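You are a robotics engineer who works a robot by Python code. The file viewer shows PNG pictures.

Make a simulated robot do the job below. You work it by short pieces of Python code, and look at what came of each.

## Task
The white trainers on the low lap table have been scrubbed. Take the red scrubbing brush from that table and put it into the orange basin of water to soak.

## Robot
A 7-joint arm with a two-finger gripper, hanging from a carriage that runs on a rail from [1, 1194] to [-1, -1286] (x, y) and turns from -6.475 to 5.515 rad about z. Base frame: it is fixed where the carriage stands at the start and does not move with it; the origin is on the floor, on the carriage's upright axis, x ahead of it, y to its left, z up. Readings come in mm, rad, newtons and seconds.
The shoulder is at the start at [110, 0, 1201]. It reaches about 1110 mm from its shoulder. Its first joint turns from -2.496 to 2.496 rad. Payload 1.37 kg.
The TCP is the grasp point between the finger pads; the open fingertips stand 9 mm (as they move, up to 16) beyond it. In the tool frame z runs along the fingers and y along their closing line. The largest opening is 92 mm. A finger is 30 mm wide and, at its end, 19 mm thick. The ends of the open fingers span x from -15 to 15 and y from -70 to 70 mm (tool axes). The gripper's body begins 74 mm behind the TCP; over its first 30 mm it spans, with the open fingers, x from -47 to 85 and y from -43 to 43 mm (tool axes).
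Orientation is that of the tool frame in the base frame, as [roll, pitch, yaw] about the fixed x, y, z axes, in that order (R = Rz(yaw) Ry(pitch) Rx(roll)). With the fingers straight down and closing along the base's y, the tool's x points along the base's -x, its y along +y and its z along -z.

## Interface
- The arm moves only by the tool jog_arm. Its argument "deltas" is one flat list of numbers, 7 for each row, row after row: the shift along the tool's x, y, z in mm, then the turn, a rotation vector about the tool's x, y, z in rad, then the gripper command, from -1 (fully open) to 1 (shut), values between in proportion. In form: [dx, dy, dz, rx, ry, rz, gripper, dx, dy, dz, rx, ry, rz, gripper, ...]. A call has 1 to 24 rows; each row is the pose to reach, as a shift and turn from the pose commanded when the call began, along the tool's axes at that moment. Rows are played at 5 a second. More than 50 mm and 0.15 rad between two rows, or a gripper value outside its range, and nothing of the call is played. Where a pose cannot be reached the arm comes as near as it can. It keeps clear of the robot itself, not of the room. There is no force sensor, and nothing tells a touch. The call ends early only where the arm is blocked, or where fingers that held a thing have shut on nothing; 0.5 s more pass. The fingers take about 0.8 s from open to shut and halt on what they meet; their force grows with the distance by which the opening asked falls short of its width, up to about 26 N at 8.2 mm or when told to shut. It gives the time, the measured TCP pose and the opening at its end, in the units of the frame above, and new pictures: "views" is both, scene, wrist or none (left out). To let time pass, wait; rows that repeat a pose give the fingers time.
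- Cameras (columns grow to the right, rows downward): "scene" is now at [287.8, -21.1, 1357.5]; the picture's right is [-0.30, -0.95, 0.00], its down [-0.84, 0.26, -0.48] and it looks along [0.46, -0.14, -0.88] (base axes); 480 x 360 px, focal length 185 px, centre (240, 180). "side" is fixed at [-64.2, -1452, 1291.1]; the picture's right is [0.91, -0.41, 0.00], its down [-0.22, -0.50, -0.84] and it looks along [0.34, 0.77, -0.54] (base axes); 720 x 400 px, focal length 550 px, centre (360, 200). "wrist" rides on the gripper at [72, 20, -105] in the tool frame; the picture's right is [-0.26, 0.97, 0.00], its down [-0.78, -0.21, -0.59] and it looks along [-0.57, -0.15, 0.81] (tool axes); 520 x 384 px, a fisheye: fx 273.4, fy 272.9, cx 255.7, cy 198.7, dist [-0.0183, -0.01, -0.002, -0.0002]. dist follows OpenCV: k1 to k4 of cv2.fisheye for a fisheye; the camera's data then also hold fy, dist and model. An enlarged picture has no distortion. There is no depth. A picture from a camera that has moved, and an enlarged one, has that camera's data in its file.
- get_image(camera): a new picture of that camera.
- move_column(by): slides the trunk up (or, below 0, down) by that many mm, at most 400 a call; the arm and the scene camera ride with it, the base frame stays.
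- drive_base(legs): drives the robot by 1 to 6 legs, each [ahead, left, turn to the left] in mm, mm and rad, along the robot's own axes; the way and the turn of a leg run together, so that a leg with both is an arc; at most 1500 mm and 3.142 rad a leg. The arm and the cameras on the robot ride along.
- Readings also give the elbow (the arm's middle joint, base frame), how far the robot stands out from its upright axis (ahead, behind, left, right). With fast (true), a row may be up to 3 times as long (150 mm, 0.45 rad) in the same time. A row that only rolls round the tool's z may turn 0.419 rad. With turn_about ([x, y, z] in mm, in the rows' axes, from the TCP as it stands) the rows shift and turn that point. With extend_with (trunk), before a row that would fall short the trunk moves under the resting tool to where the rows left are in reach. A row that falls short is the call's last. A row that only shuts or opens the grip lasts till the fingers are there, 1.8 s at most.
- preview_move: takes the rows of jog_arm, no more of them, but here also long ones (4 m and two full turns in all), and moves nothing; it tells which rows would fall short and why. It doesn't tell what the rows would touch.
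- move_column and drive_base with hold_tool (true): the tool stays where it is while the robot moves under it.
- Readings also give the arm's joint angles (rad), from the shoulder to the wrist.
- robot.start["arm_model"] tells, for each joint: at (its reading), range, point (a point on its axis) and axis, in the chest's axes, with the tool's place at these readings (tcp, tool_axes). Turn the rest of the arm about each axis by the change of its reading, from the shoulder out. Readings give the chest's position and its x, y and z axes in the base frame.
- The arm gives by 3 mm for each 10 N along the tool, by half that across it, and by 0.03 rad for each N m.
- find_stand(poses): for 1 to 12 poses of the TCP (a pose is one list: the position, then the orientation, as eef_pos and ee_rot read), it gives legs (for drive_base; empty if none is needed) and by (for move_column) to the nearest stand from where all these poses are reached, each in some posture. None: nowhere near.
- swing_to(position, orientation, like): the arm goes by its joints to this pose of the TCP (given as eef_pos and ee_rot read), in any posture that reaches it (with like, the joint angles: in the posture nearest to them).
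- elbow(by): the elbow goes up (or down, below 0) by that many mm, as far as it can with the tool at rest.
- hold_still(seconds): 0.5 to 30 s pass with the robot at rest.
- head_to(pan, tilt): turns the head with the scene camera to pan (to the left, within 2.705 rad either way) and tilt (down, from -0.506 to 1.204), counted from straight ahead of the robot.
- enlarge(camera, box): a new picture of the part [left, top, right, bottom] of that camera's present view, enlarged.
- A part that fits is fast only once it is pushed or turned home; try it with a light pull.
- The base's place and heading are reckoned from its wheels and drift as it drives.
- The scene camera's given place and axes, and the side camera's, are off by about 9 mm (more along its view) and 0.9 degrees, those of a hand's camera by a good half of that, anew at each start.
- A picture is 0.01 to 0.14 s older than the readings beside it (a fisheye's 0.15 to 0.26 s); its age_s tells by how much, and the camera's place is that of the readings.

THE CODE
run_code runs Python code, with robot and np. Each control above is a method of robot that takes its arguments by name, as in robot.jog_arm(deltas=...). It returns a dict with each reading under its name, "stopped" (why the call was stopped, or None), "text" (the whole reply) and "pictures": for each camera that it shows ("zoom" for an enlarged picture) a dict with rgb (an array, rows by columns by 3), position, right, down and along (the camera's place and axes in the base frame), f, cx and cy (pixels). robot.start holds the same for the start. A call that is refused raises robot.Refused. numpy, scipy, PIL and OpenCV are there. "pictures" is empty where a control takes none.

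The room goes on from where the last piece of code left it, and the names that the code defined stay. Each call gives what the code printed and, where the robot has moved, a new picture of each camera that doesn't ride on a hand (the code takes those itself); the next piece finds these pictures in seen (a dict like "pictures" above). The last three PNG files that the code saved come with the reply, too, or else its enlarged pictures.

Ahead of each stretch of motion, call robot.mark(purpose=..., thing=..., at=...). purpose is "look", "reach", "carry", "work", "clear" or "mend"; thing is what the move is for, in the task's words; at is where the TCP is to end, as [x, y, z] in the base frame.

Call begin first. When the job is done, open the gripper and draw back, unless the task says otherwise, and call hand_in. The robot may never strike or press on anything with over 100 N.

Request:
begin()

```text
The code runs in /workdir/runs/start0.
clock: 0.0
eef_pos: [429.9, -188.4, 561.4]
ee_rot: [-3.14, 0.001, 3.141]
gripper_width: 92.0
joint angles: [0.504, 0.03, 0.459, 0.574, 1.108, -0.686, 0.134]
elbow: [208.3, -216.2, 779.8]
trunk travel left (down, up): [-33.0, 548.0]
robot x, y, heading: [0.3, -3.7, -0.001]
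stands out: [489.0, 140.0, 105.0, 294.0]
chest position: [-0.0, -1.4, 1115.6]
chest axes: [[1.0, 0.0, 0.0], [0.0, 1.0, 0.0], [0.0, 0.0, 1.0]]
head pan, tilt: [-0.302, 1.073]
at 0 s; pictures: scene, side
```

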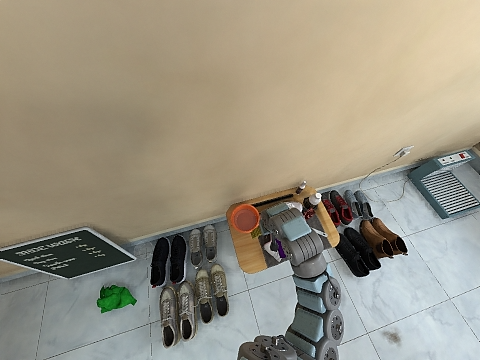

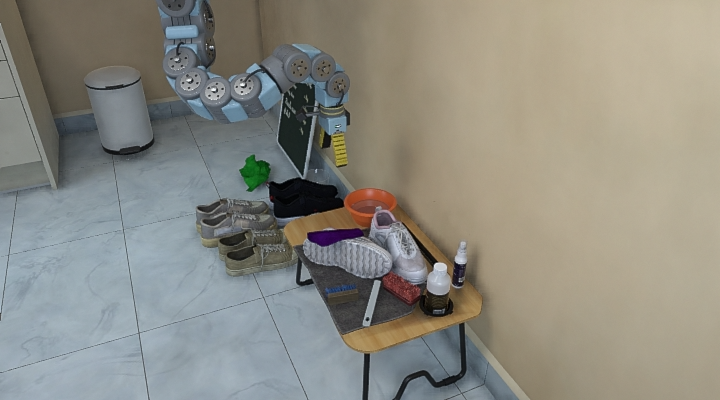

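```python
from PIL import Image
print(robot.start.keys())
print(robot.start['arm_model'])
for k,p in robot.start['pictures'].items():
    print(k,{a:b for a,b in p.items() if a!='rgb'})
z=robot.enlarge(camera='side',box=[270,170,500,370])
Image.fromarray(z['pictures']['zoom']['rgb']).save('a.png')
zs=z['pictures']['zoom']
print({a:b for a,b in zs.items() if a!='rgb'}, zs['rgb'].shape)
z=robot.enlarge(camera='scene',box=[215,170,355,280])
Image.fromarray(z['pictures']['zoom']['rgb']).save('b.png')
zc=z['pictures']['zoom']
print({a:b for a,b in zc.items() if a!='rgb'}, zc['rgb'].shape)
w=robot.get_image(camera='wrist')
w0=w['pictures']['wrist']
print({a:b for a,b in w0.items() if a!='rgb'})
Image.fromarray(w0['rgb']).save('c.png')
```

```text
dict_keys(['stopped', 'text', 'clock', 'eef_pos', 'ee_rot', 'gripper_width', 'joint angles', 'elbow', 'trunk travel left (down, up)', 'robot x, y, heading', 'stands out', 'chest position', 'chest axes', 'head pan, tilt', 'pictures', 'arm_model'])
{'at': [0.50388, 0.02985, 0.45832, 0.57421, 1.10828, -0.68661, 0.13509], 'range': [[-2.46091, 2.46091], [-0.41888, 0.64577], [-0.62832, 0.62832], [-0.29671, 0.64577], [-2.86234, 2.86234], [-0.68068, 0.68068], [-3.00197, 3.00197]], 'point': [[110.0, 0.0, 85.0], [115.3, -3.0, -136.2], [110.9, -35.0, -265.0], [208.3, -218.2, -336.8], [267.9, -210.1, -304.7], [430.3, -188.0, -342.3], [430.2, -188.0, -402.3]], 'axis': [[0.0, 0.0, -1.0], [-1.4484, -2.6272, 0.0], [-1.7444, 0.9617, -0.1792], [-1.4242, -1.9943, 3.1614], [0.8748, 0.1196, 0.4695], [0.4054, -2.9725, 0.0015], [-0.0004, -0.0005, -1.0]], 'slides': [False, False, False, False, False, False, False], 'tcp': [430.2, -188.1, -555.3], 'tool_axes': [[-1.0, -0.0004, 0.0004], [-0.0004, 1.0, -0.0005], [-0.0004, -0.0005, -1.0]]}
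scene {'position': array([ 287.8,  -21.1, 1357.5]), 'right': array([-0.2968, -0.9549,  0.    ]), 'down': array([-0.8389,  0.2608, -0.4777]), 'along': array([ 0.4562, -0.1418, -0.8785]), 'f': 185.3, 'cx': 240.0, 'cy': 180.0, 'age_s': 0.046}
wrist {'position': array([ 358.2, -169. ,  666.3]), 'right': array([ 2.626e-01,  9.649e-01, -7.000e-04]), 'down': array([ 0.7802, -0.2119,  0.5886]), 'along': array([ 0.5679, -0.1551, -0.8084]), 'f': 273.4, 'cx': 255.7, 'cy': 198.7, 'fy': 272.9, 'dist': array([-0.0183, -0.01  , -0.002 , -0.0002]), 'model': 'fisheye', 'age_s': 0.171}
side {'position': array([  -64.2, -1452. ,  1291.1]), 'right': array([ 0.9124, -0.4093,  0.    ]), 'down': array([-0.2221, -0.4952, -0.8399]), 'along': array([ 0.3438,  0.7664, -0.5427]), 'f': 549.5, 'cx': 360.0, 'cy': 200.0, 'age_s': 0.029}
{'position': array([  -64.2, -1452. ,  1291.1]), 'right': array([ 0.9124, -0.4093,  0.    ]), 'down': array([-0.2221, -0.4952, -0.8399]), 'along': array([ 0.3438,  0.7664, -0.5427]), 'f': 1099.0, 'cx': 310.0, 'cy': 60.0, 'age_s': 0.029} (400, 720, 3)
{'position': array([ 287.8,  -21.1, 1357.5]), 'right': array([-0.2968, -0.9549,  0.    ]), 'down': array([-0.8389,  0.2608, -0.4777]), 'along': array([ 0.4562, -0.1418, -0.8785]), 'f': 606.6, 'cx': 92.7, 'cy': 32.7, 'age_s': 0.046} (360, 480, 3)
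{'position': array([ 358.2, -169. ,  666.3]), 'right': array([ 2.626e-01,  9.649e-01, -7.000e-04]), 'down': array([ 0.7802, -0.2119,  0.5886]), 'along': array([ 0.5679, -0.1551, -0.8084]), 'f': 273.4, 'cx': 255.7, 'cy': 198.7, 'fy': 272.9, 'dist': array([-0.0183, -0.01  , -0.002 , -0.0002]), 'model': 'fisheye', 'age_s': 0.171}
at 0 s; pictures: a.png, b.png, c.png
```

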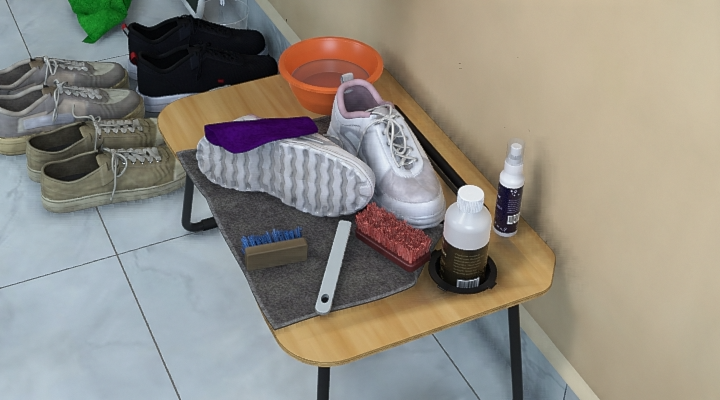

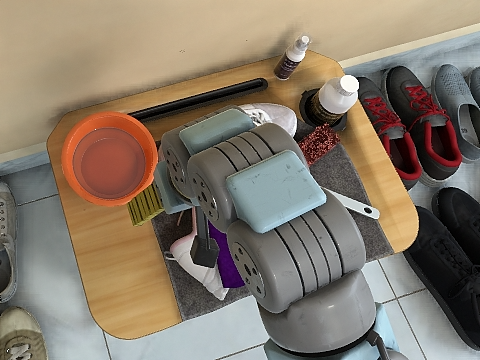

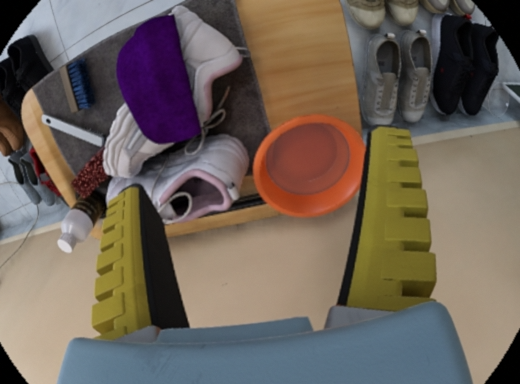

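```python
def zoom(cam,box,name):
    z=robot.enlarge(camera=cam,box=box)['pictures']['zoom']
    Image.fromarray(z['rgb']).save(name)
    print({a:b for a,b in z.items() if a!='rgb'}, z['rgb'].shape)
    return z
zs2=zoom('side',[345,250,465,317],'a.png')
zc2=zoom('scene',[275,185,355,245],'b.png')
zw2=zoom('wrist',[30,110,170,260],'c.png')
```

```text
{'position': array([  -64.2, -1452. ,  1291.1]), 'right': array([ 0.9124, -0.4093,  0.    ]), 'down': array([-0.2221, -0.4952, -0.8399]), 'along': array([ 0.3438,  0.7664, -0.5427]), 'f': 3280.6, 'cx': 91.3, 'cy': -298.5, 'age_s': 0.029} (400, 720, 3)
{'position': array([ 287.8,  -21.1, 1357.5]), 'right': array([-0.2968, -0.9549,  0.    ]), 'down': array([-0.8389,  0.2608, -0.4777]), 'along': array([ 0.4562, -0.1418, -0.8785]), 'f': 1112.1, 'cx': -210.0, 'cy': -30.0, 'age_s': 0.046} (360, 480, 3)
{'position': array([ 358.2, -169. ,  666.3]), 'right': array([ 2.626e-01,  9.649e-01, -7.000e-04]), 'down': array([ 0.7802, -0.2119,  0.5886]), 'along': array([ 0.5679, -0.1551, -0.8084]), 'f': 599.4, 'cx': 714.7, 'cy': 306.5, 'age_s': 0.171} (520, 520, 3)
at 0 s; pictures: a.png, b.png, c.png
```

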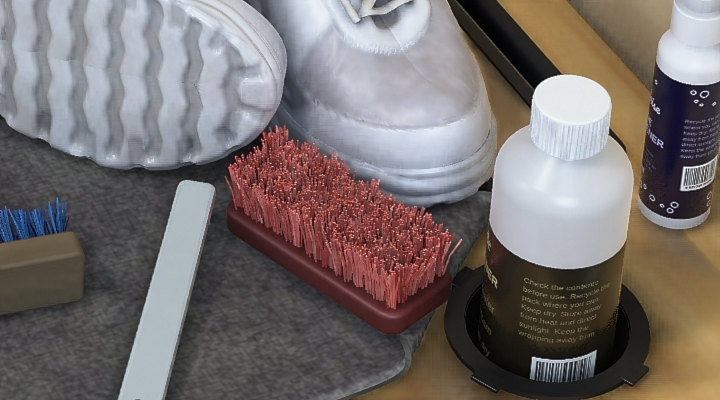

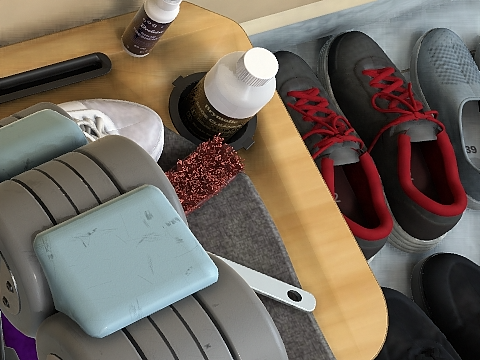

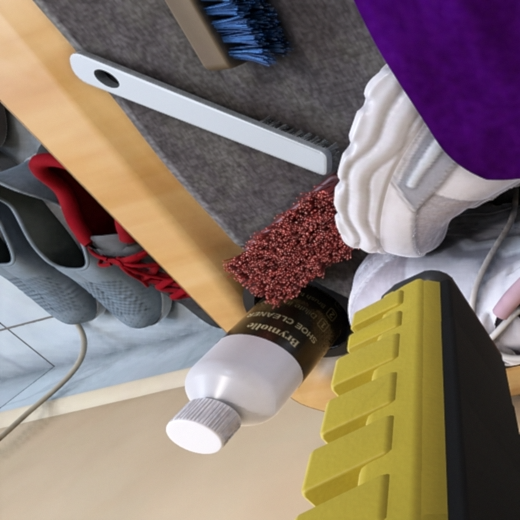

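```python
import cv2
def ray(p,u,v):
    if p.get('model')=='fisheye':
        K=np.array([[p['f'],0,p['cx']],[0,p['fy'],p['cy']],[0,0,1]])
        x,y=cv2.fisheye.undistortPoints(np.array([[[u,v]]],float),K,np.array(p['dist']))[0,0]
    else:
        x=(u-p['cx'])/p['f'];y=(v-p['cy'])/p['f']
    d=p['along']+x*p['right']+y*p['down']
    return np.array(p['position'],float),d/np.linalg.norm(d)
def tri(*obs):
    A=np.zeros((3,3));b=np.zeros(3);R=[]
    for p,u,v in obs:
        o,d=ray(p,u,v);M=np.eye(3)-np.outer(d,d);A+=M;b+=M@o;R.append((o,M))
    x=np.linalg.solve(A,b)
    return x.round(1),[round(float(np.linalg.norm(M@(x-o))),1) for o,M in R]
def onz(p,u,v,z):
    o,d=ray(p,u,v);return (o+d*(z-o[2])/d[2]).round(1)
def proj(p,X):
    X=np.array(X,float)-p['position'];c=np.array([X@p['right'],X@p['down'],X@p['along']])
    if p.get('model')=='fisheye':
        K=np.array([[p['f'],0,p['cx']],[0,p['fy'],p['cy']],[0,0,1]])
        return cv2.fisheye.projectPoints(c.reshape(1,1,3),np.zeros(3),np.zeros(3),K,np.array(p['dist']))[0][0,0]
    return np.array([p['cx']+p['f']*c[0]/c[2],p['cy']+p['f']*c[1]/c[2]])
print('hole',tri((zs,325,298),(zc2,294,295),(zw2,106,78)))
print('cap',tri((zs2,571,97),(zc2,261,63),(zw2,194,436)))
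print('spray',tri((zs,516,145),(zc,304,39)))
print('basin',tri((zs,331,62),(zc,109,158),(w0,311,166)))
print('white brush tip',tri((zs2,197,184),(zw2,328,162)))
print('bristle corner',tri((zs2,392,275),(zc2,243,166),(zw2,225,265)))
print('bristle corner2',tri((zs2,455,238),(zc2,219,136),(zw2,276,305)))
for n,uv in dict(a=(228,228),b=(392,335),c=(452,297)).items():
    print(n,[onz(zs2,*uv,z) for z in (265,275,285)])
```

```text
hole (array([ 363.2, -547.5,  290.6]), [2.1, 6.2, 5.2])
cap (array([ 554.4, -564.3,  407.1]), [0.4, 2.8, 2.6])
spray (array([ 650.1, -519.7,  421.9]), [2.0, 2.0])
basin (array([ 562.9, -139.6,  343.8]), [3.9, 9.8, 10.6])
white brush tip (array([ 438.9, -445.4,  305.3]), [0.7, 0.7])
bristle corner (array([ 484.7, -546.1,  319.3]), [1.1, 5.7, 4.8])
bristle corner2 (array([ 521. , -537.1,  319.1]), [1.0, 3.6, 2.7])
a [array([ 460.1, -437.4,  265. ]), array([ 455. , -447.3,  275. ]), array([ 449.9, -457.2,  285. ])]
b [array([ 495.6, -530.2,  265. ]), array([ 490.1, -539.2,  275. ]), array([ 484.7, -548.1,  285. ])]
c [array([ 531.8, -519.9,  265. ]), array([ 526. , -528.9,  275. ]), array([ 520.2, -538. ,  285. ])]
at 0 s; pictures: none, as the robot has not moved
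```

```python
from scipy.spatial.transform import Rotation as Rot
zs3=zoom('side',[315,175,435,242],'a.png')
zc3=zoom('scene',[205,188,285,248],'b.png')
zw3=zoom('wrist',[240,100,380,230],'c.png')
def pose(p,yawdeg): return list(p)+[np.pi,0,np.radians(yawdeg)]
P=[pose([488,-493,290],111),pose([488,-493,470],111),pose([563,-140,470],111),pose([563,-140,300],111)]
print(robot.find_stand(poses=P)['text'])
print(robot.find_stand(poses=P[:2])['text'])
print(robot.find_stand(poses=P[2:])['text'])
```

```text
{'position': array([  -64.2, -1452. ,  1291.1]), 'right': array([ 0.9124, -0.4093,  0.    ]), 'down': array([-0.2221, -0.4952, -0.8399]), 'along': array([ 0.3438,  0.7664, -0.5427]), 'f': 3280.6, 'cx': 270.4, 'cy': 149.3, 'age_s': 0.029} (400, 720, 3)
{'position': array([ 287.8,  -21.1, 1357.5]), 'right': array([-0.2968, -0.9549,  0.    ]), 'down': array([-0.8389,  0.2608, -0.4777]), 'along': array([ 0.4562, -0.1418, -0.8785]), 'f': 1112.1, 'cx': 210.0, 'cy': -48.0, 'age_s': 0.046} (360, 480, 3)
{'position': array([ 358.2, -169. ,  666.3]), 'right': array([ 2.626e-01,  9.649e-01, -7.000e-04]), 'down': array([ 0.7802, -0.2119,  0.5886]), 'along': array([ 0.5679, -0.1551, -0.8084]), 'f': 898.1, 'cx': 54.1, 'cy': 389.1, 'age_s': 0.171} (520, 520, 3)
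legs: [[-0.1, -225.6, 0.0]]
by: 0.0
legs: [[-0.2, -300.6, 0.0]]
by: 0.0
legs: []
by: 0.0
at 0 s; pictures: scene, side, a.png, b.png, c.png
```

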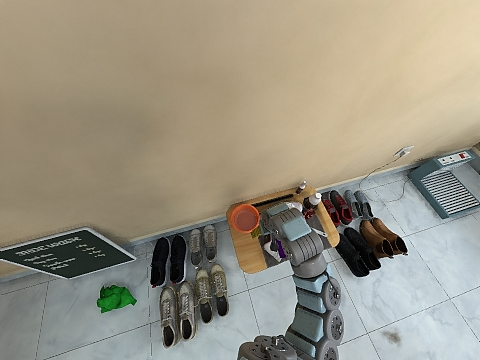

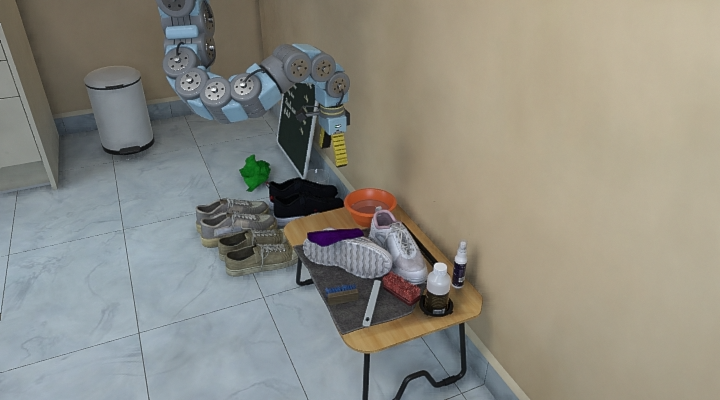

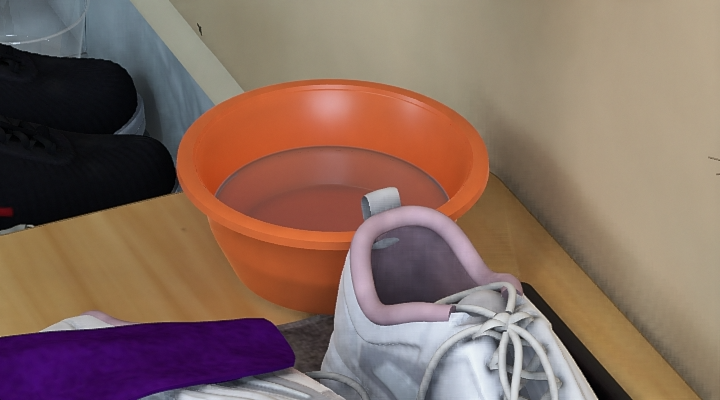

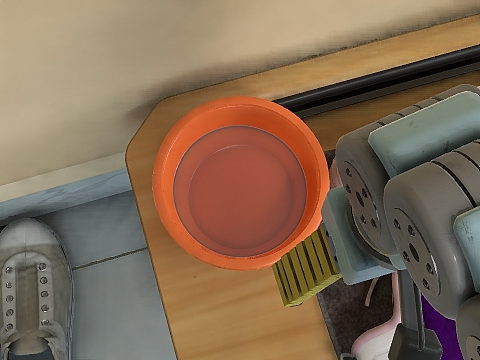

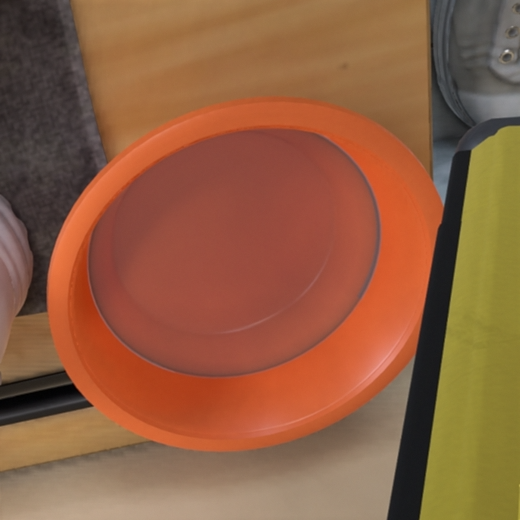

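```python
from scipy.optimize import least_squares
def onzf(p,u,v,z):
    o,d=ray(p,u,v);return (o+d*(z-o[2])/d[2])
def fitc(obs,x0):
    def f(x):
        return [np.linalg.norm(onzf(p,u,v,x[2])[:2]-x[:2])-x[3] for p,pts in obs for u,v in pts]
    r=least_squares(f,x0);return r.x.round(1),np.round(r.fun,1)
def fitz(p,pts,z):
    Q=np.array([onzf(p,u,v,z)[:2] for u,v in pts])
    r=least_squares(lambda x:np.linalg.norm(Q-x[:2],axis=1)-x[2],[*Q.mean(0),70]);return r.x.round(1),np.abs(r.fun).max().round(1)
rim=[(zs3,[(177,162),(333,79),(489,160),(320,240),(230,99),(440,102),(215,208)]),(zc3,[(152,182),(240,97),(330,182),(240,269),(178,120),(302,120)]),(zw3,[(47,295),(270,97),(230,451),(440,200),(100,172),(100,410),(380,388)])]
wat=[(zs3,[(215,195),(330,146),(448,196),(260,160),(400,157)]),(zc3,[(173,190),(240,125),(307,190),(240,257)]),(zw3,[(88,260),(225,377),(381,235),(330,140),(130,347),(340,325)])]
bot=[(zs3,[(330,184),(270,200),(246,220)]),(zc3,[(188,197),(240,145),(293,197),(240,249)]),(zw3,[(113,250),(210,334),(335,230),(290,303)])]
for n,o,z in (('rim',rim,345),('wat',wat,310),('bot',bot,282)):
    print(n,fitc(o,[563,-140,z,70]))
    for p,pts in o: print('   ',fitz(p,pts,z))
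```

```text
rim (array([ 565.1, -140.6,  345.3,   82.6]), array([ 4.2, -1.6, -4.4, -6.2,  2. , -3.4, -2. ,  3.5,  8. , -2.3, -8.9,
        9.1,  5.1,  2.6,  5.1, -5.3, -1. ,  5.3, -1.3, -8.3]))
    (array([ 562.9, -136.1,   80.2]), np.float64(2.9))
    (array([ 574.5, -140.4,   82.7]), np.float64(1.0))
    (array([ 559.1, -142.9,   81.7]), np.float64(1.2))
wat (array([ 564.8, -140.3,  312.3,   63.7]), array([ 4.9,  0.6, -3.4,  2.1, -0.7,  4. , 10.6, -1.7, -8.9,  3.7, -4.9,
       -1.9,  2.4, -1.5, -5.5]))
    (array([ 562.7, -136. ,   64.7]), np.float64(0.8))
    (array([ 575.6, -140.7,   64.5]), np.float64(0.1))
    (array([ 560.5, -142. ,   64. ]), np.float64(0.3))
bot (array([ 564.5, -142.3,  297.2,   49.7]), array([ 1.3,  1.8,  3.3,  5.5,  9. , -2.5, -5.5,  3.6, -6. , -2. , -8.5]))
    (array([ 573.7, -128.1,   57.6]), np.float64(0.0))
    (array([ 576.7, -142.3,   51.8]), np.float64(0.2))
    (array([ 564.7, -143.2,   52. ]), np.float64(1.1))
at 0 s; pictures: none, as the robot has not moved
```

```python
from scipy.spatial.transform import Slerp
def Rof(e): return Rot.from_euler('xyz',e)
def down(yawdeg): return Rof([np.pi,0,np.radians(yawdeg)])
def gcmd(w): return float(np.clip(1-2*w/92,-1,1))
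def rows(st,W):
    p0=np.array(st['eef_pos'],float);R0=Rof(st['ee_rot']);out=[]
    for p,R,g in W:
        out+=list(R0.inv().apply(np.array(p,float)-p0))+list((R0.inv()*R).as_rotvec())+[g]
    return [float(x) for x in out]
def line(p0,R0,g0,p1,R1,g1,n,ease=True):
    S=Slerp([0,1],Rot.concatenate([R0,R1]));W=[]
    for i in range(1,n+1):
        t=i/n
        if ease: t=0.5*t+0.5*(3*t*t-2*t**3)
        t=min(t,1.0)
        W.append((np.array(p0,float)*(1-t)+np.array(p1,float)*t,S(t),g0*(1-t)+g1*t))
    return W
robot.mark(purpose='reach',thing='red scrubbing brush',at=[488,-493,440])
st=robot.drive_base(legs=[[0,-226,0]])
print(st['text'])
W=line(st['eef_pos'],Rof(st['ee_rot']),-1,[488,-493,440],down(111),gcmd(66),12)
print(robot.preview_move(deltas=rows(st,W+[([488,-493,292],down(111),0),([488,-493,450],down(111),0),([562,-140,450],down(111),0),([562,-140,300],down(111),0)]))['text'])
```

```text
clock: 2.0
eef_pos: [429.5, -415.3, 560.5]
ee_rot: [-3.14, 0.001, 3.139]
gripper_width: 91.6
joint angles: [0.504, 0.03, 0.459, 0.574, 1.108, -0.686, 0.134]
elbow: [209.1, -445.6, 779.2]
trunk travel left (down, up): [-33.0, 548.0]
robot x, y, heading: [4.8, -226.0, 0.005]
stands out: [489.0, 140.0, 105.0, 294.0]
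chest position: [0.4, -227.0, 1116.1]
chest axes: [[1.0, -0.0012, 0.0], [0.0012, 1.0, -0.0002], [0.0, 0.0002, 1.0]]
head pan, tilt: [-0.302, 1.073]
every row is in reach
at 2 s; pictures: scene, side
```

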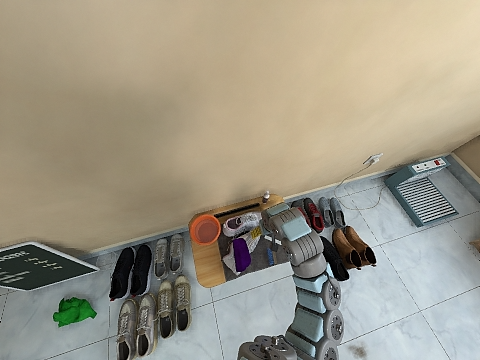

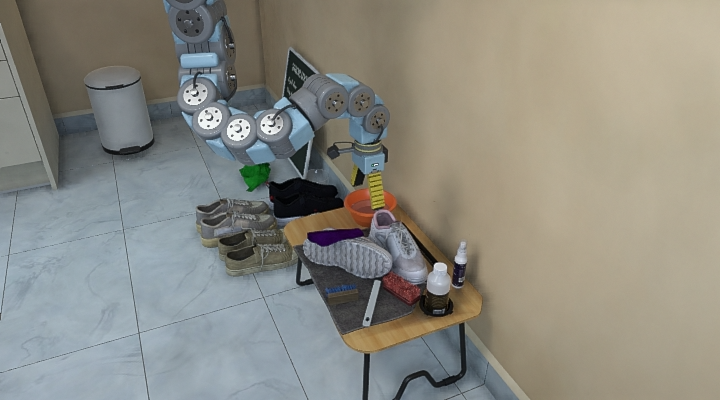

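```python
w1=robot.get_image(camera='wrist')['pictures']['wrist']
Image.fromarray(w1['rgb']).save('a.png')
u,v=proj(w1,[488,-493,305]);print(u,v)
zw4=zoom('wrist',[int(u-75),int(v-75),int(u+75),int(v+75)],'b.png')
```

```text
213.69258683445048 135.53279735260713
{'position': array([ 357.4, -394.9,  666.9]), 'right': array([0.2629, 0.9648, 0.    ]), 'down': array([ 0.7792, -0.2123,  0.5898]), 'along': array([ 0.569 , -0.155 , -0.8076]), 'f': 796.2, 'cx': 412.9, 'cy': 484.5, 'age_s': 0.179} (520, 520, 3)
at 2 s; pictures: a.png, b.png
```

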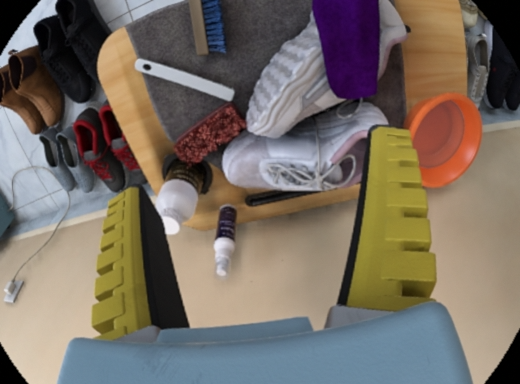

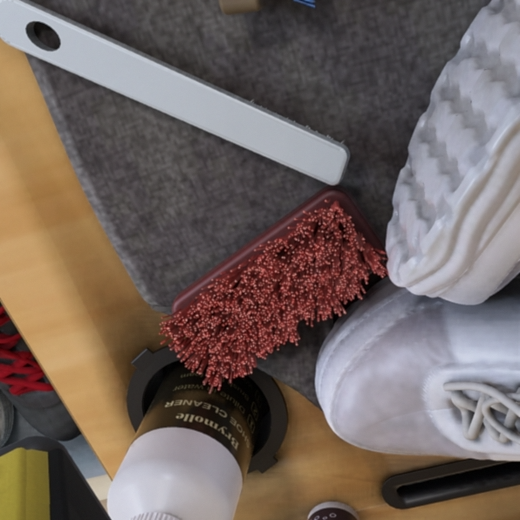

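```python
print('hole',tri((zw4,43,35),(zw2,106,78)), tri((zw4,43,35),(zs,325,298)))
print('wtip',tri((zw4,343,166),(zw2,328,162)),tri((zw4,343,166),(zs2,197,184)))
print('cap',tri((w1,170,226),(zw2,194,436)),tri((w1,170,226),(zs2,571,97)))
print('corner a top',tri((zw4,338,190),(zs2,229,207)))
print('corner b top',tri((zw4,172,308),(zs2,392,316)))
print('br',tri((zw4,162,325),(zs2,392,275),(zw2,225,265)),tri((zw4,212,388),(zs2,455,238),(zw2,276,305)),tri((zw4,385,268),(zs2,277,130)))
def ortho(p,z,c,half=110,s=3,grid=20):
    # rows: +x up ; columns: +y left
    n=2*half*s
    J,I=np.meshgrid(np.arange(n),np.arange(n))
    X=np.stack([c[0]+half-I/s,c[1]+half-J/s,np.full(I.shape,z)],-1)-p['position']
    C=np.stack([X@p['right'],X@p['down'],X@p['along']],-1)
    if p.get('model')=='fisheye':
        K=np.array([[p['f'],0,p['cx']],[0,p['fy'],p['cy']],[0,0,1]])
        uv=cv2.fisheye.projectPoints(C.reshape(-1,1,3),np.zeros(3),np.zeros(3),K,np.array(p['dist']))[0].reshape(n,n,2)
    else:
        uv=np.stack([p['cx']+p['f']*C[...,0]/C[...,2],p['cy']+p['f']*C[...,1]/C[...,2]],-1)
    im=cv2.remap(np.ascontiguousarray(p['rgb']),uv[...,0].astype('f4'),uv[...,1].astype('f4'),cv2.INTER_CUBIC)
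    for x in range(int(np.ceil((c[0]-half)/grid))*grid,int(c[0]+half),grid):
        i=int((c[0]+half-x)*s);cv2.putText(im,str(x),(0,i+4),0,0.4,(0,255,0),1)
        for y in range(int(np.ceil((c[1]-half)/grid))*grid,int(c[1]+half),grid):
            j=int((c[1]+half-y)*s);cv2.drawMarker(im,(j,i),(0,255,0),0,5);cv2.putText(im,str(y),(j-18,12),0,0.4,(0,255,0),1)
    return im
def rect(im,c,half,s,ctr,yaw,xr,yr,col):
    a=np.radians(yaw);ex=np.array([np.cos(a),np.sin(a)]);ey=np.array([np.sin(a),-np.cos(a)])
    P=[np.array(ctr[:2])+ex*x+ey*y for x,y in ((xr[0],yr[0]),(xr[1],yr[0]),(xr[1],yr[1]),(xr[0],yr[1]))]
    cv2.polylines(im,[np.array([[(c[1]+half-q[1])*s,(c[0]+half-q[0])*s] for q in P]).round().astype('i4')],True,col,1)
c=(490,-490)
for z,nm in ((295,'a.png'),(319,'b.png')):
    im=ortho(zw4,z,c)
    for yr in ((30,50),(-50,-30)): rect(im,c,110,3,(488,-500),111,(-15,15),yr,(255,255,0))
    Image.fromarray(im).save(nm)
Image.fromarray(ortho(zc2,305,c)).save('c.png')
```

```text
hole (array([ 359.7, -555.5,  287.9]), [0.1, 0.1]) (array([ 359.7, -552.8,  294.2]), [0.0, 0.0])
wtip (array([ 439.6, -449.3,  299.8]), [0.2, 0.2]) (array([ 438.1, -448.2,  308.1]), [0.1, 0.1])
cap (array([ 553. , -565.9,  406.8]), [0.8, 0.8]) (array([ 553.1, -565.3,  408.3]), [0.1, 0.1])
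corner a top (array([ 450.5, -455.5,  295.8]), [0.4, 0.4])
corner b top (array([ 481.7, -551.4,  299.9]), [0.4, 0.4])
br (array([ 481.1, -549.3,  320.9]), [1.3, 1.4, 1.6]) (array([ 518.4, -539.6,  320.4]), [2.0, 1.0, 1.9]) (array([ 481.7, -441.8,  319.9]), [0.4, 0.4])
at 2 s; pictures: a.png, b.png, c.png
```

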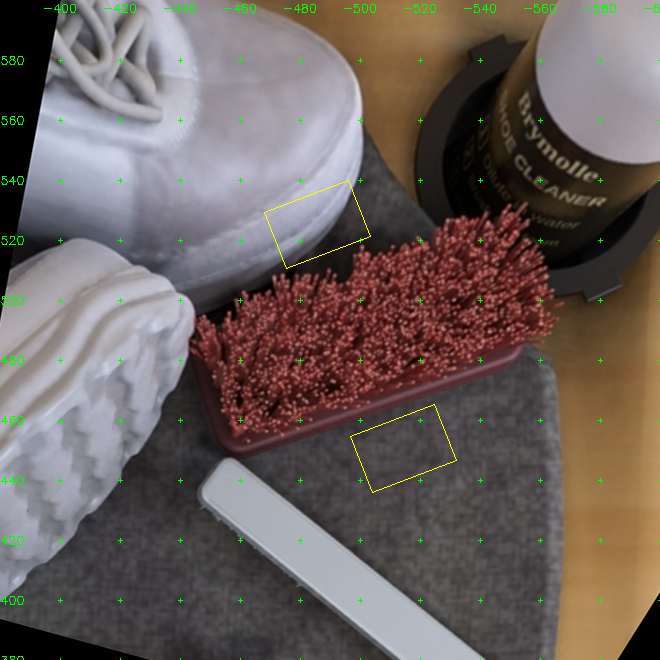

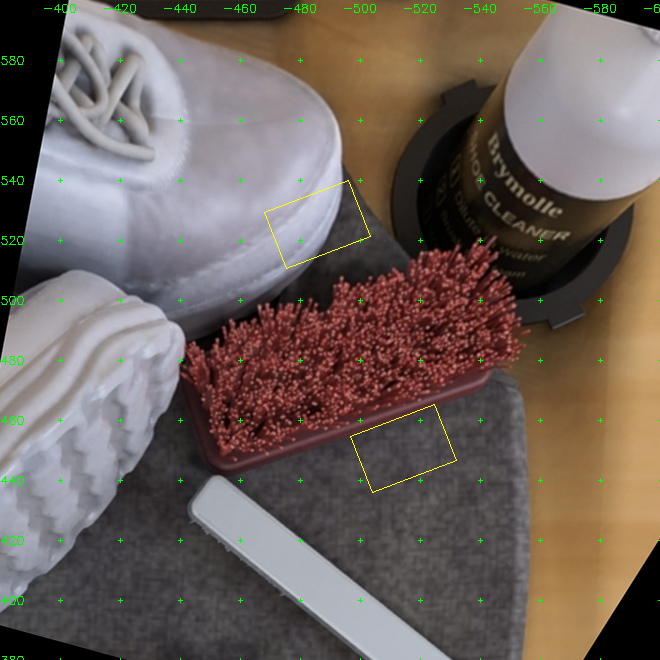

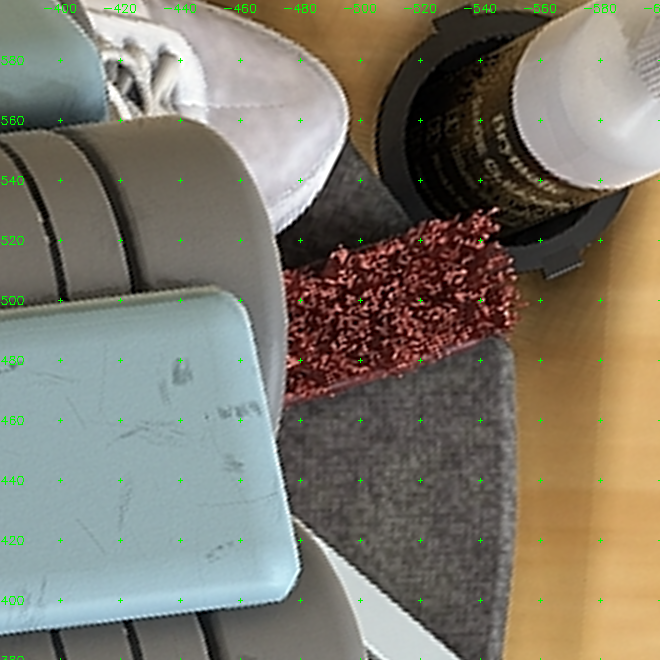

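```python
zg=zoom('side',[300,125,440,215],'a.png')
zc4=zoom('scene',[185,190,305,285],'b.png')
st0=st
def tool2base(st,q): return np.array(st['eef_pos'])+Rof(st['ee_rot']).apply(q)
im=zg['rgb'].copy()
for q in [(x,y,9) for x in (-15,15) for y in (-70,-46,46,70)]+[(x,y,-74) for x in (-47,47) for y in (-43,43)]+[(72,20,-105),(0,0,0)]:
    u,v=proj(zg,tool2base(st,q));cv2.circle(im,(int(u),int(v)),2,(255,0,0),-1)
Image.fromarray(im).save('a.png')
```

```text
{'position': array([  -64.2, -1452. ,  1291.1]), 'right': array([ 0.9124, -0.4093,  0.    ]), 'down': array([-0.2221, -0.4952, -0.8399]), 'along': array([ 0.3438,  0.7664, -0.5427]), 'f': 2442.2, 'cx': 315.6, 'cy': 333.3, 'age_s': 0.038} (400, 720, 3)
{'position': array([ 287.8, -247.3, 1357.6]), 'right': array([-2.980e-01, -9.546e-01,  2.000e-04]), 'down': array([-0.8386,  0.2617, -0.4778]), 'along': array([ 0.456 , -0.1425, -0.8785]), 'f': 702.4, 'cx': 221.1, 'cy': -37.9, 'age_s': 0.02} (360, 480, 3)
at 2 s; pictures: b.png, a.png
```

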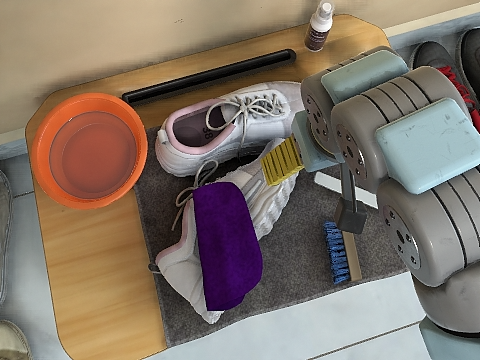

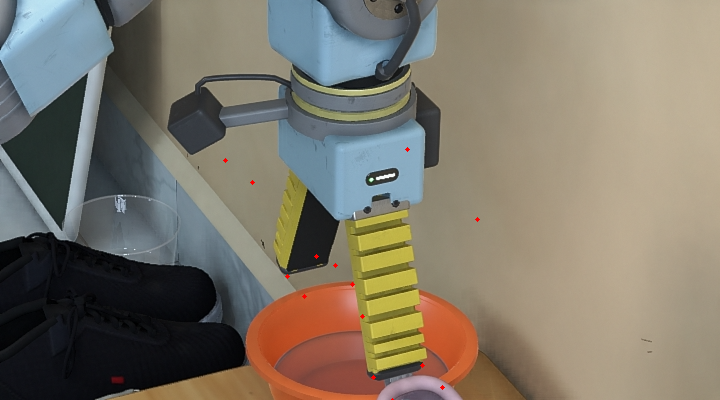

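```python
zf1=zoom('wrist',[335,100,445,210],'a.png')
zf2=zoom('wrist',[75,160,185,270],'b.png')
for zf,nm in ((zf1,'a.png'),(zf2,'b.png')):
    im=zf['rgb'].copy()
    for q in [(x,y,9) for x in (-15,15) for y in (-70,-65,-46,46,65,70)]+[(x,y,0) for x in (-15,15) for y in (-46,46)]:
        u,v=proj(zf,tool2base(st,q));cv2.circle(im,(int(u),int(v)),3,(255,0,0) if q[0]>0 else (0,255,255),-1)
    Image.fromarray(im).save(nm)
```

```text
{'position': array([ 357.4, -394.9,  666.9]), 'right': array([0.2629, 0.9648, 0.    ]), 'down': array([ 0.7792, -0.2123,  0.5898]), 'along': array([ 0.569 , -0.155 , -0.8076]), 'f': 863.2, 'cx': -258.6, 'cy': 441.1, 'age_s': 0.179} (520, 520, 3)
{'position': array([ 357.4, -394.9,  666.9]), 'right': array([0.2629, 0.9648, 0.    ]), 'down': array([ 0.7792, -0.2123,  0.5898]), 'along': array([ 0.569 , -0.155 , -0.8076]), 'f': 945.0, 'cx': 770.3, 'cy': 188.4, 'age_s': 0.179} (520, 520, 3)
at 2 s; pictures: a.png, b.png
```

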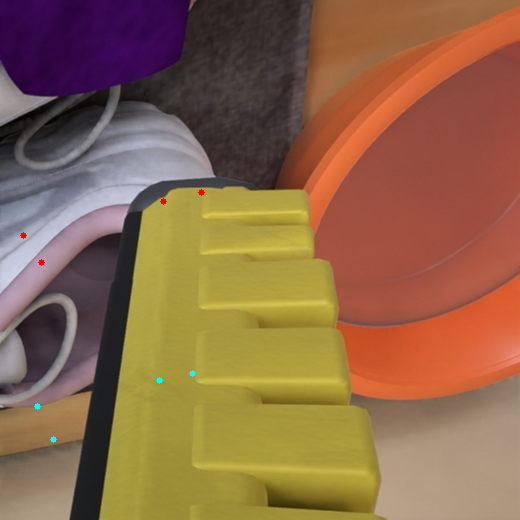

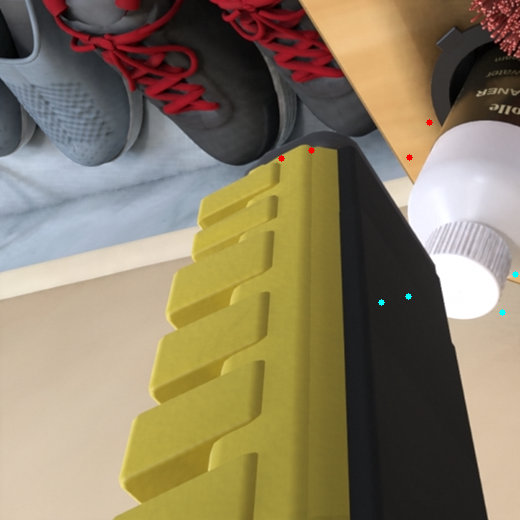

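```python
def Rg(yaw,lean): return down(yaw)*Rot.from_rotvec([0,-np.radians(lean),0])
sc0=robot.start['pictures']['scene'];sd0=robot.start['pictures']['side']
st1=st
robot.mark(purpose='reach',thing='red scrubbing brush',at=[493,-523,292])
W=line(st['eef_pos'],Rof(st['ee_rot']),-1,[488,-507,400],Rg(108,10),gcmd(54),12)
print(robot.preview_move(deltas=rows(st,W+[([493,-523,285],Rg(108,10),0),([488,-507,440],Rg(108,10),0),([570,-160,440],Rg(108,10),0),([570,-160,300],Rg(108,10),0)]))['text'])
pv=robot.preview_move(deltas=rows(st,W+[([493,-523,285],Rg(108,10),0)]))['text']
if 'every row is in reach' in pv:
    st=robot.jog_arm(deltas=rows(st,W));print(st['text'])
    r=robot.get_image(camera='wrist');w2=r['pictures']['wrist'];st2=st
    Image.fromarray(w2['rgb']).save('a.png')
    u,v=proj(w2,[495,-505,305]);print(u,v)
    zw5=zoom('wrist',[int(u-110),max(0,int(v-110)),int(u+110),int(v+110)],'b.png')
    zg2=zoom('side',[320,190,480,320],'c.png')
```

```text
every row is in reach
clock: 4.9
eef_pos: [488.2, -504.9, 399.8]
ee_rot: [-3.139, 0.172, 1.882]
gripper_width: 54.9
joint angles: [0.066, 0.035, 0.382, 0.346, 0.606, -0.487, 1.072]
elbow: [258.0, -412.9, 702.4]
joints allow a turn about the tool's z of: [2.618, -4.189]
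trunk travel left (down, up): [-33.0, 548.0]
robot x, y, heading: [1.5, -227.8, -0.004]
stands out: [539.0, 140.0, 100.0, 314.0]
chest position: [-0.1, -226.0, 1115.0]
chest axes: [[1.0, -0.0012, 0.0001], [0.0012, 1.0, 0.0001], [-0.0001, -0.0001, 1.0]]
head pan, tilt: [-0.302, 1.073]
259.4511927644156 103.45131480722058
{'position': array([ 479.7, -416.3,  491. ]), 'right': array([0.9978, 0.0516, 0.0425]), 'down': array([ 0.0056, -0.6994,  0.7148]), 'along': array([ 0.0667, -0.713 , -0.6981]), 'f': 473.8, 'cx': 250.6, 'cy': 483.0, 'age_s': 0.16} (520, 520, 3)
{'position': array([  -64.2, -1452. ,  1291.1]), 'right': array([ 0.9124, -0.4093,  0.    ]), 'down': array([-0.2221, -0.4952, -0.8399]), 'along': array([ 0.3438,  0.7664, -0.5427]), 'f': 1690.8, 'cx': 236.9, 'cy': 30.8, 'age_s': 0.052} (400, 720, 3)
at 5 s; pictures: scene, side, a.png, b.png, c.png
```

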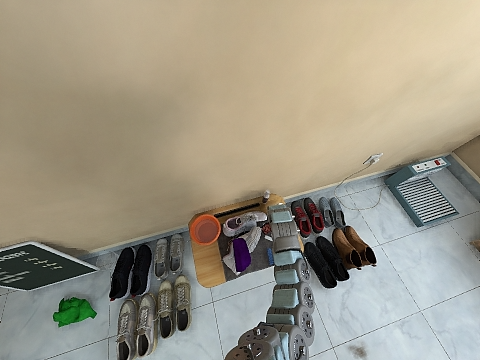

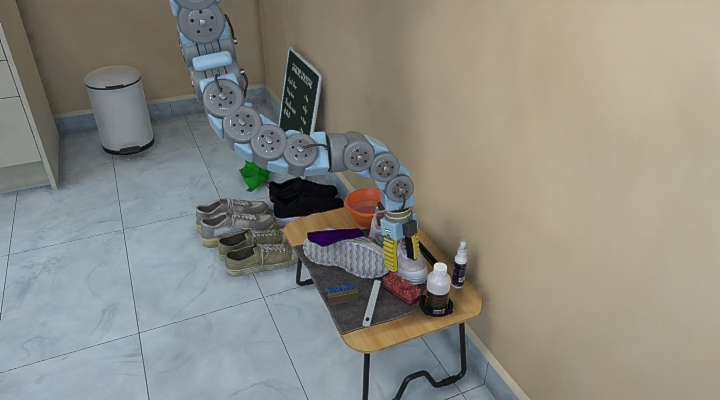

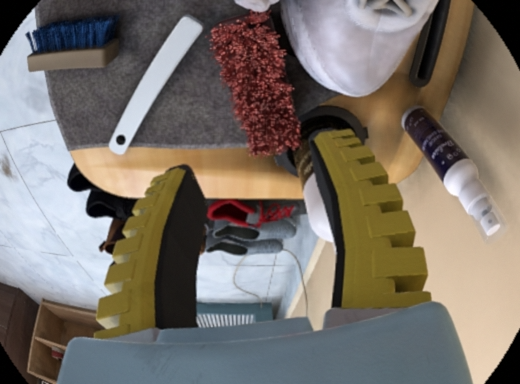

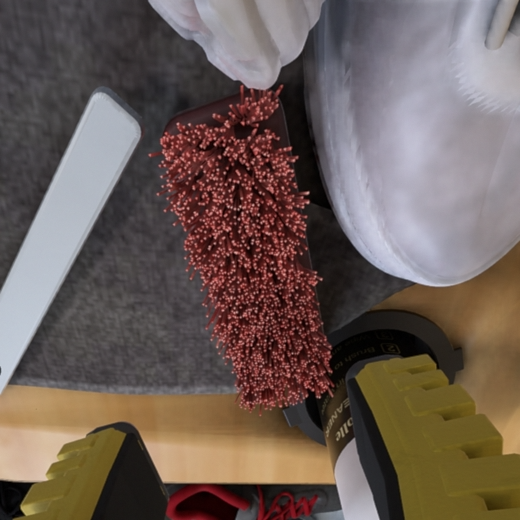

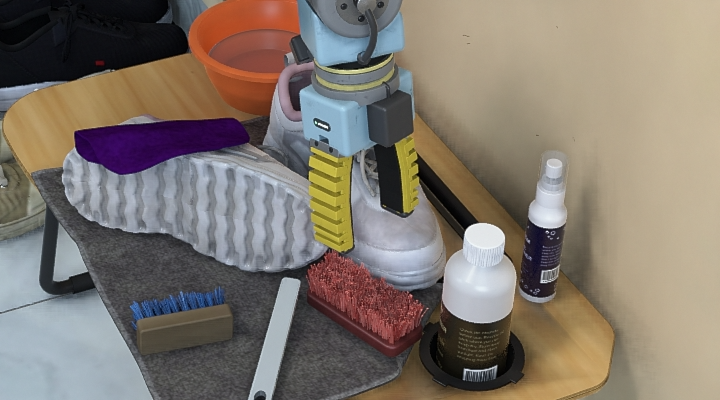

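```python
zw6=zoom('wrist',[80,5,270,205],'a.png')
zw7=zoom('wrist',[265,50,445,230],'b.png')
zg3=zoom('side',[345,215,465,282],'c.png')
```

```text
{'position': array([ 479.7, -416.3,  491. ]), 'right': array([0.9978, 0.0516, 0.0425]), 'down': array([ 0.0056, -0.6994,  0.7148]), 'along': array([ 0.0667, -0.713 , -0.6981]), 'f': 452.9, 'cx': 475.0, 'cy': 507.4, 'age_s': 0.16} (520, 520, 3)
{'position': array([ 479.7, -416.3,  491. ]), 'right': array([0.9978, 0.0516, 0.0425]), 'down': array([ 0.0056, -0.6994,  0.7148]), 'along': array([ 0.0667, -0.713 , -0.6981]), 'f': 542.2, 'cx': -18.7, 'cy': 433.6, 'age_s': 0.16} (520, 520, 3)
{'position': array([  -64.2, -1452. ,  1291.1]), 'right': array([ 0.9124, -0.4093,  0.    ]), 'down': array([-0.2221, -0.4952, -0.8399]), 'along': array([ 0.3438,  0.7664, -0.5427]), 'f': 3280.6, 'cx': 91.3, 'cy': -89.6, 'age_s': 0.052} (400, 720, 3)
at 5 s; pictures: a.png, b.png, c.png
```

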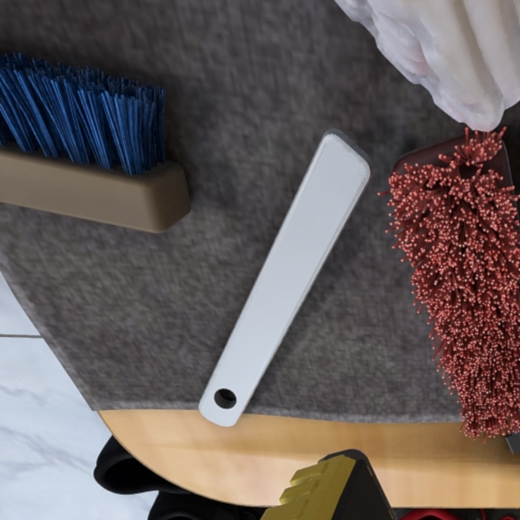

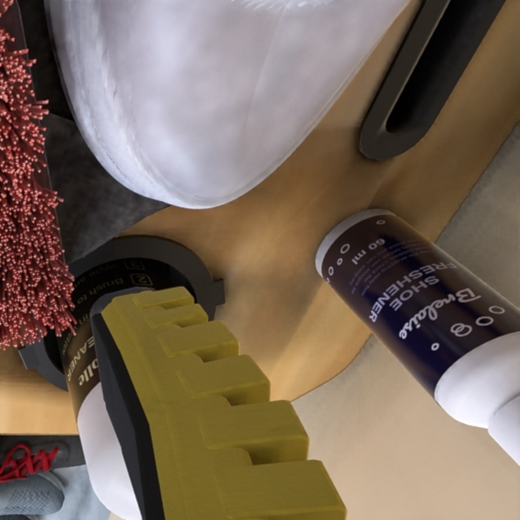

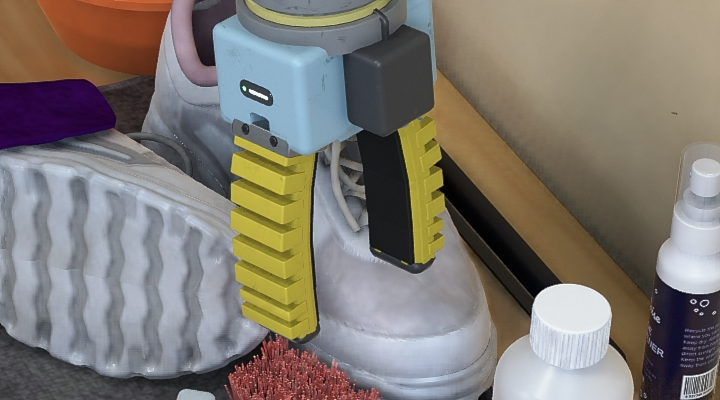

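```python
zs5=zoom('side',[315,270,435,337],'a.png')
zs6=zoom('side',[385,255,505,322],'b.png')
Image.fromarray(cv2.resize(w1['rgb'][0:300,90:330],None,fx=3,fy=3,interpolation=cv2.INTER_CUBIC)).save('c.png')
```

```text
{'position': array([  -64.2, -1452. ,  1291.1]), 'right': array([ 0.9124, -0.4093,  0.    ]), 'down': array([-0.2221, -0.4952, -0.8399]), 'along': array([ 0.3438,  0.7664, -0.5427]), 'f': 3280.6, 'cx': 270.4, 'cy': -417.9, 'age_s': 0.052} (400, 720, 3)
{'position': array([  -64.2, -1452. ,  1291.1]), 'right': array([ 0.9124, -0.4093,  0.    ]), 'down': array([-0.2221, -0.4952, -0.8399]), 'along': array([ 0.3438,  0.7664, -0.5427]), 'f': 3280.6, 'cx': -147.5, 'cy': -328.4, 'age_s': 0.052} (400, 720, 3)
at 5 s; pictures: a.png, b.png, c.png
```

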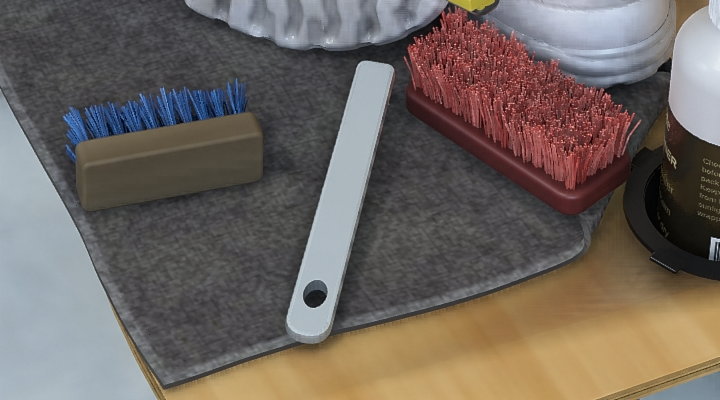

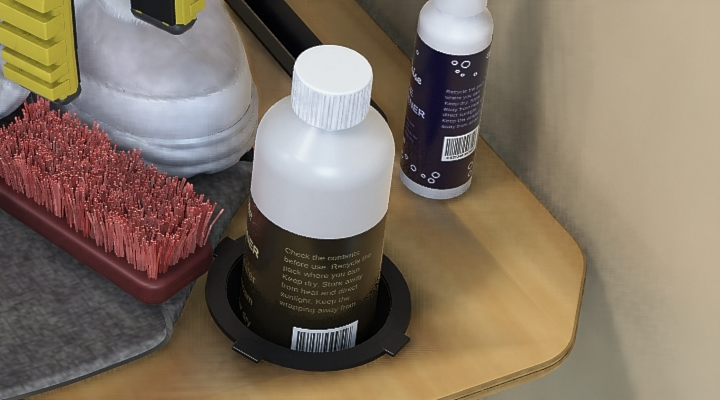

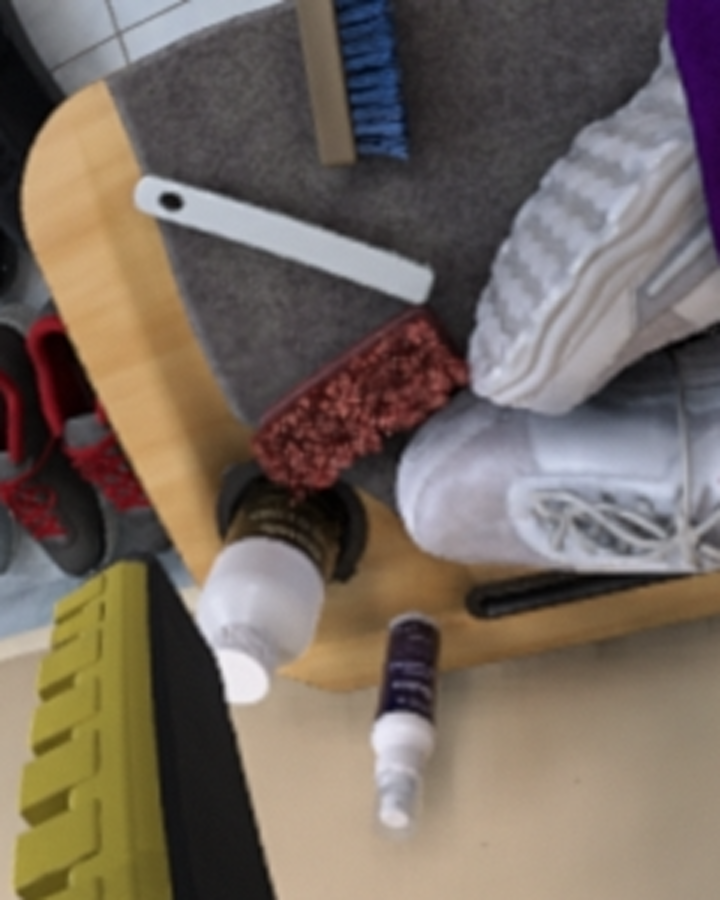

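```python
def corr(p,x):
    q=dict(p);M=np.stack([p['right'],p['down'],p['along']],1)
    q['position']=np.array(p['position'])+M@x[:3]
    M2=M@Rot.from_rotvec(x[3:6]).as_matrix()
    q['right'],q['down'],q['along']=M2.T
    return q
PTS=[([360,-553,290],[('s',zs5,315,293),('w',zw2,106,78),('w',zw4,43,35),('w',zw6,225,398),('c',zc2,294,295)]),
([439,-449,303],[('s',zs5,376,63),('w',zw2,328,162),('w',zw4,343,166),('w',zw6,350,148)]),
([553,-565,407],[('s',zs6,333,68),('w',zw2,194,436),('w',w1,169.7,225),('c',zc2,261,63)]),
([300,-560,280],[('s',zs5,164,386),('w',w1,125,26.7),('w',zw6,93,409)]),
([650,-520,420],[('s',zg3,706,166),('w',w1,221.3,272.3),('w',w2,492,228),('c',zc4,327,7)]),
]
GP=[(st2,0,1,1,'s',zg3,371,252),(st2,0,1,1,'w',zw7,91,303),(st2,0,-1,1,'s',zg3,414,273),(st2,0,1,-1,'w',zw5,135,426),(st2,0,-1,-1,'w',zw5,168,492),(st2,0,-1,-1,'s',zg3,320,335),
(st1,1,1,1,'w',zf1,132,200),(st1,1,1,1,'s',zg,280,274),(st1,1,-1,1,'s',zg,328,265),(st1,1,1,-1,'w',zf2,350,138),(st1,1,-1,-1,'w',zf2,440,280)]
IDX={'w':0,'s':6,'c':12}
def rr(x,k,p,u,v,X):
    q=corr(p,x[IDX[k]:IDX[k]+6]);o,d=ray(q,u,v);e=(X-o)-d*((X-o)@d);return e
def F(x):
    r=[]
    for k,s in (('w',.6),('s',1),('c',1)):
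        i=IDX[k];r+=list(x[i:i+3]/(np.array([6,6,12])*s))+list(x[i+3:i+6]/(0.012*s))
    a,b0,c0,b1,c1=x[18:23]
    r+=[(a-14.5)/1,(b0-29)/4,(c0-14)/2,(b1-54)/5,(c1-9)/1.5]
    for j,(X0,obs) in enumerate(PTS):
        for k,p,u,v in obs: r+=list(rr(x,k,p,u,v,x[23+3*j:26+3*j])/1.5)
    for s,m,sx,sy,k,p,u,v in GP:
        r+=list(rr(x,k,p,u,v,tool2base(s,[sx*a,sy*(b0,b1)[m],(c0,c1)[m]]))/(1 if k=='w' else 1.5))
    return np.array(r)
x0=np.r_[np.zeros(18),14.5,29,14,54,9,np.concatenate([p[0] for p in PTS])]
sol=least_squares(F,x0,x_scale='jac');X=sol.x
np.set_printoptions(suppress=True,linewidth=150)
print(X[:18].reshape(3,6).round(4),X[18:23].round(1),X[23:].reshape(-1,3).round(1),sep='\n')
print(np.linalg.norm(sol.fun[23:].reshape(-1,3),axis=1).round(1))
Cw=lambda p:corr(p,X[0:6]);Cs=lambda p:corr(p,X[6:12]);Cc=lambda p:corr(p,X[12:18])
print('br',tri((Cw(zw4),162,325),(Cs(zs2),392,275),(Cw(zw2),225,265)),tri((Cw(zw4),212,388),(Cs(zs2),455,238),(Cw(zw2),276,305)),tri((Cw(zw4),385,268),(Cs(zs2),277,130)))
print('corner a top',tri((Cw(zw4),338,190),(Cs(zs2),229,207),(Cw(zw5),167,122)))
c=(495,-500)
for z,nm in ((292,'a.png'),(315,'b.png')):
    im=ortho(Cw(zw5),z,c)
    for yr in ((27,47),(-47,-27)): rect(im,c,110,3,(493,-523),108,(-15,15),yr,(255,255,0))
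    Image.fromarray(im).save(nm)
```

```text
[[-1.1744 -0.3375  7.0964 -0.0119  0.0069  0.0024]
 [ 1.723   0.1203  1.7169 -0.0048  0.0054 -0.0011]
 [-0.6953 -0.0891 -1.4163 -0.0044 -0.0003 -0.0167]]
[13.5 29.2 14.3 56.7  8.9]
[[ 369.2 -554.8  282.1]
 [ 448.4 -449.2  296. ]
 [ 562.  -569.8  399.7]
 [ 294.5 -569.3  273.4]
 [ 656.4 -526.4  414.5]]
[0.3 0.2 0.9 0.4 0.6 0.5 0.5 0.5 0.2 0.3 0.3 0.6 0.5 0.4 0.5 0.4 0.4 0.6 0.8 0.2 0.5 1.  0.1 1.7 1.2 0.9 0.9 1.3 0.7 0.6 0.7]
br (array([ 490.9, -552.7,  311.6]), [0.5, 0.8, 0.9]) (array([ 528.7, -543.1,  311.3]), [1.2, 0.5, 1.0]) (array([ 492.5, -443.4,  308.2]), [0.5, 0.5])
corner a top (array([ 461.7, -455.9,  282.4]), [1.7, 0.6, 1.5])
at 5 s; pictures: a.png, b.png
```

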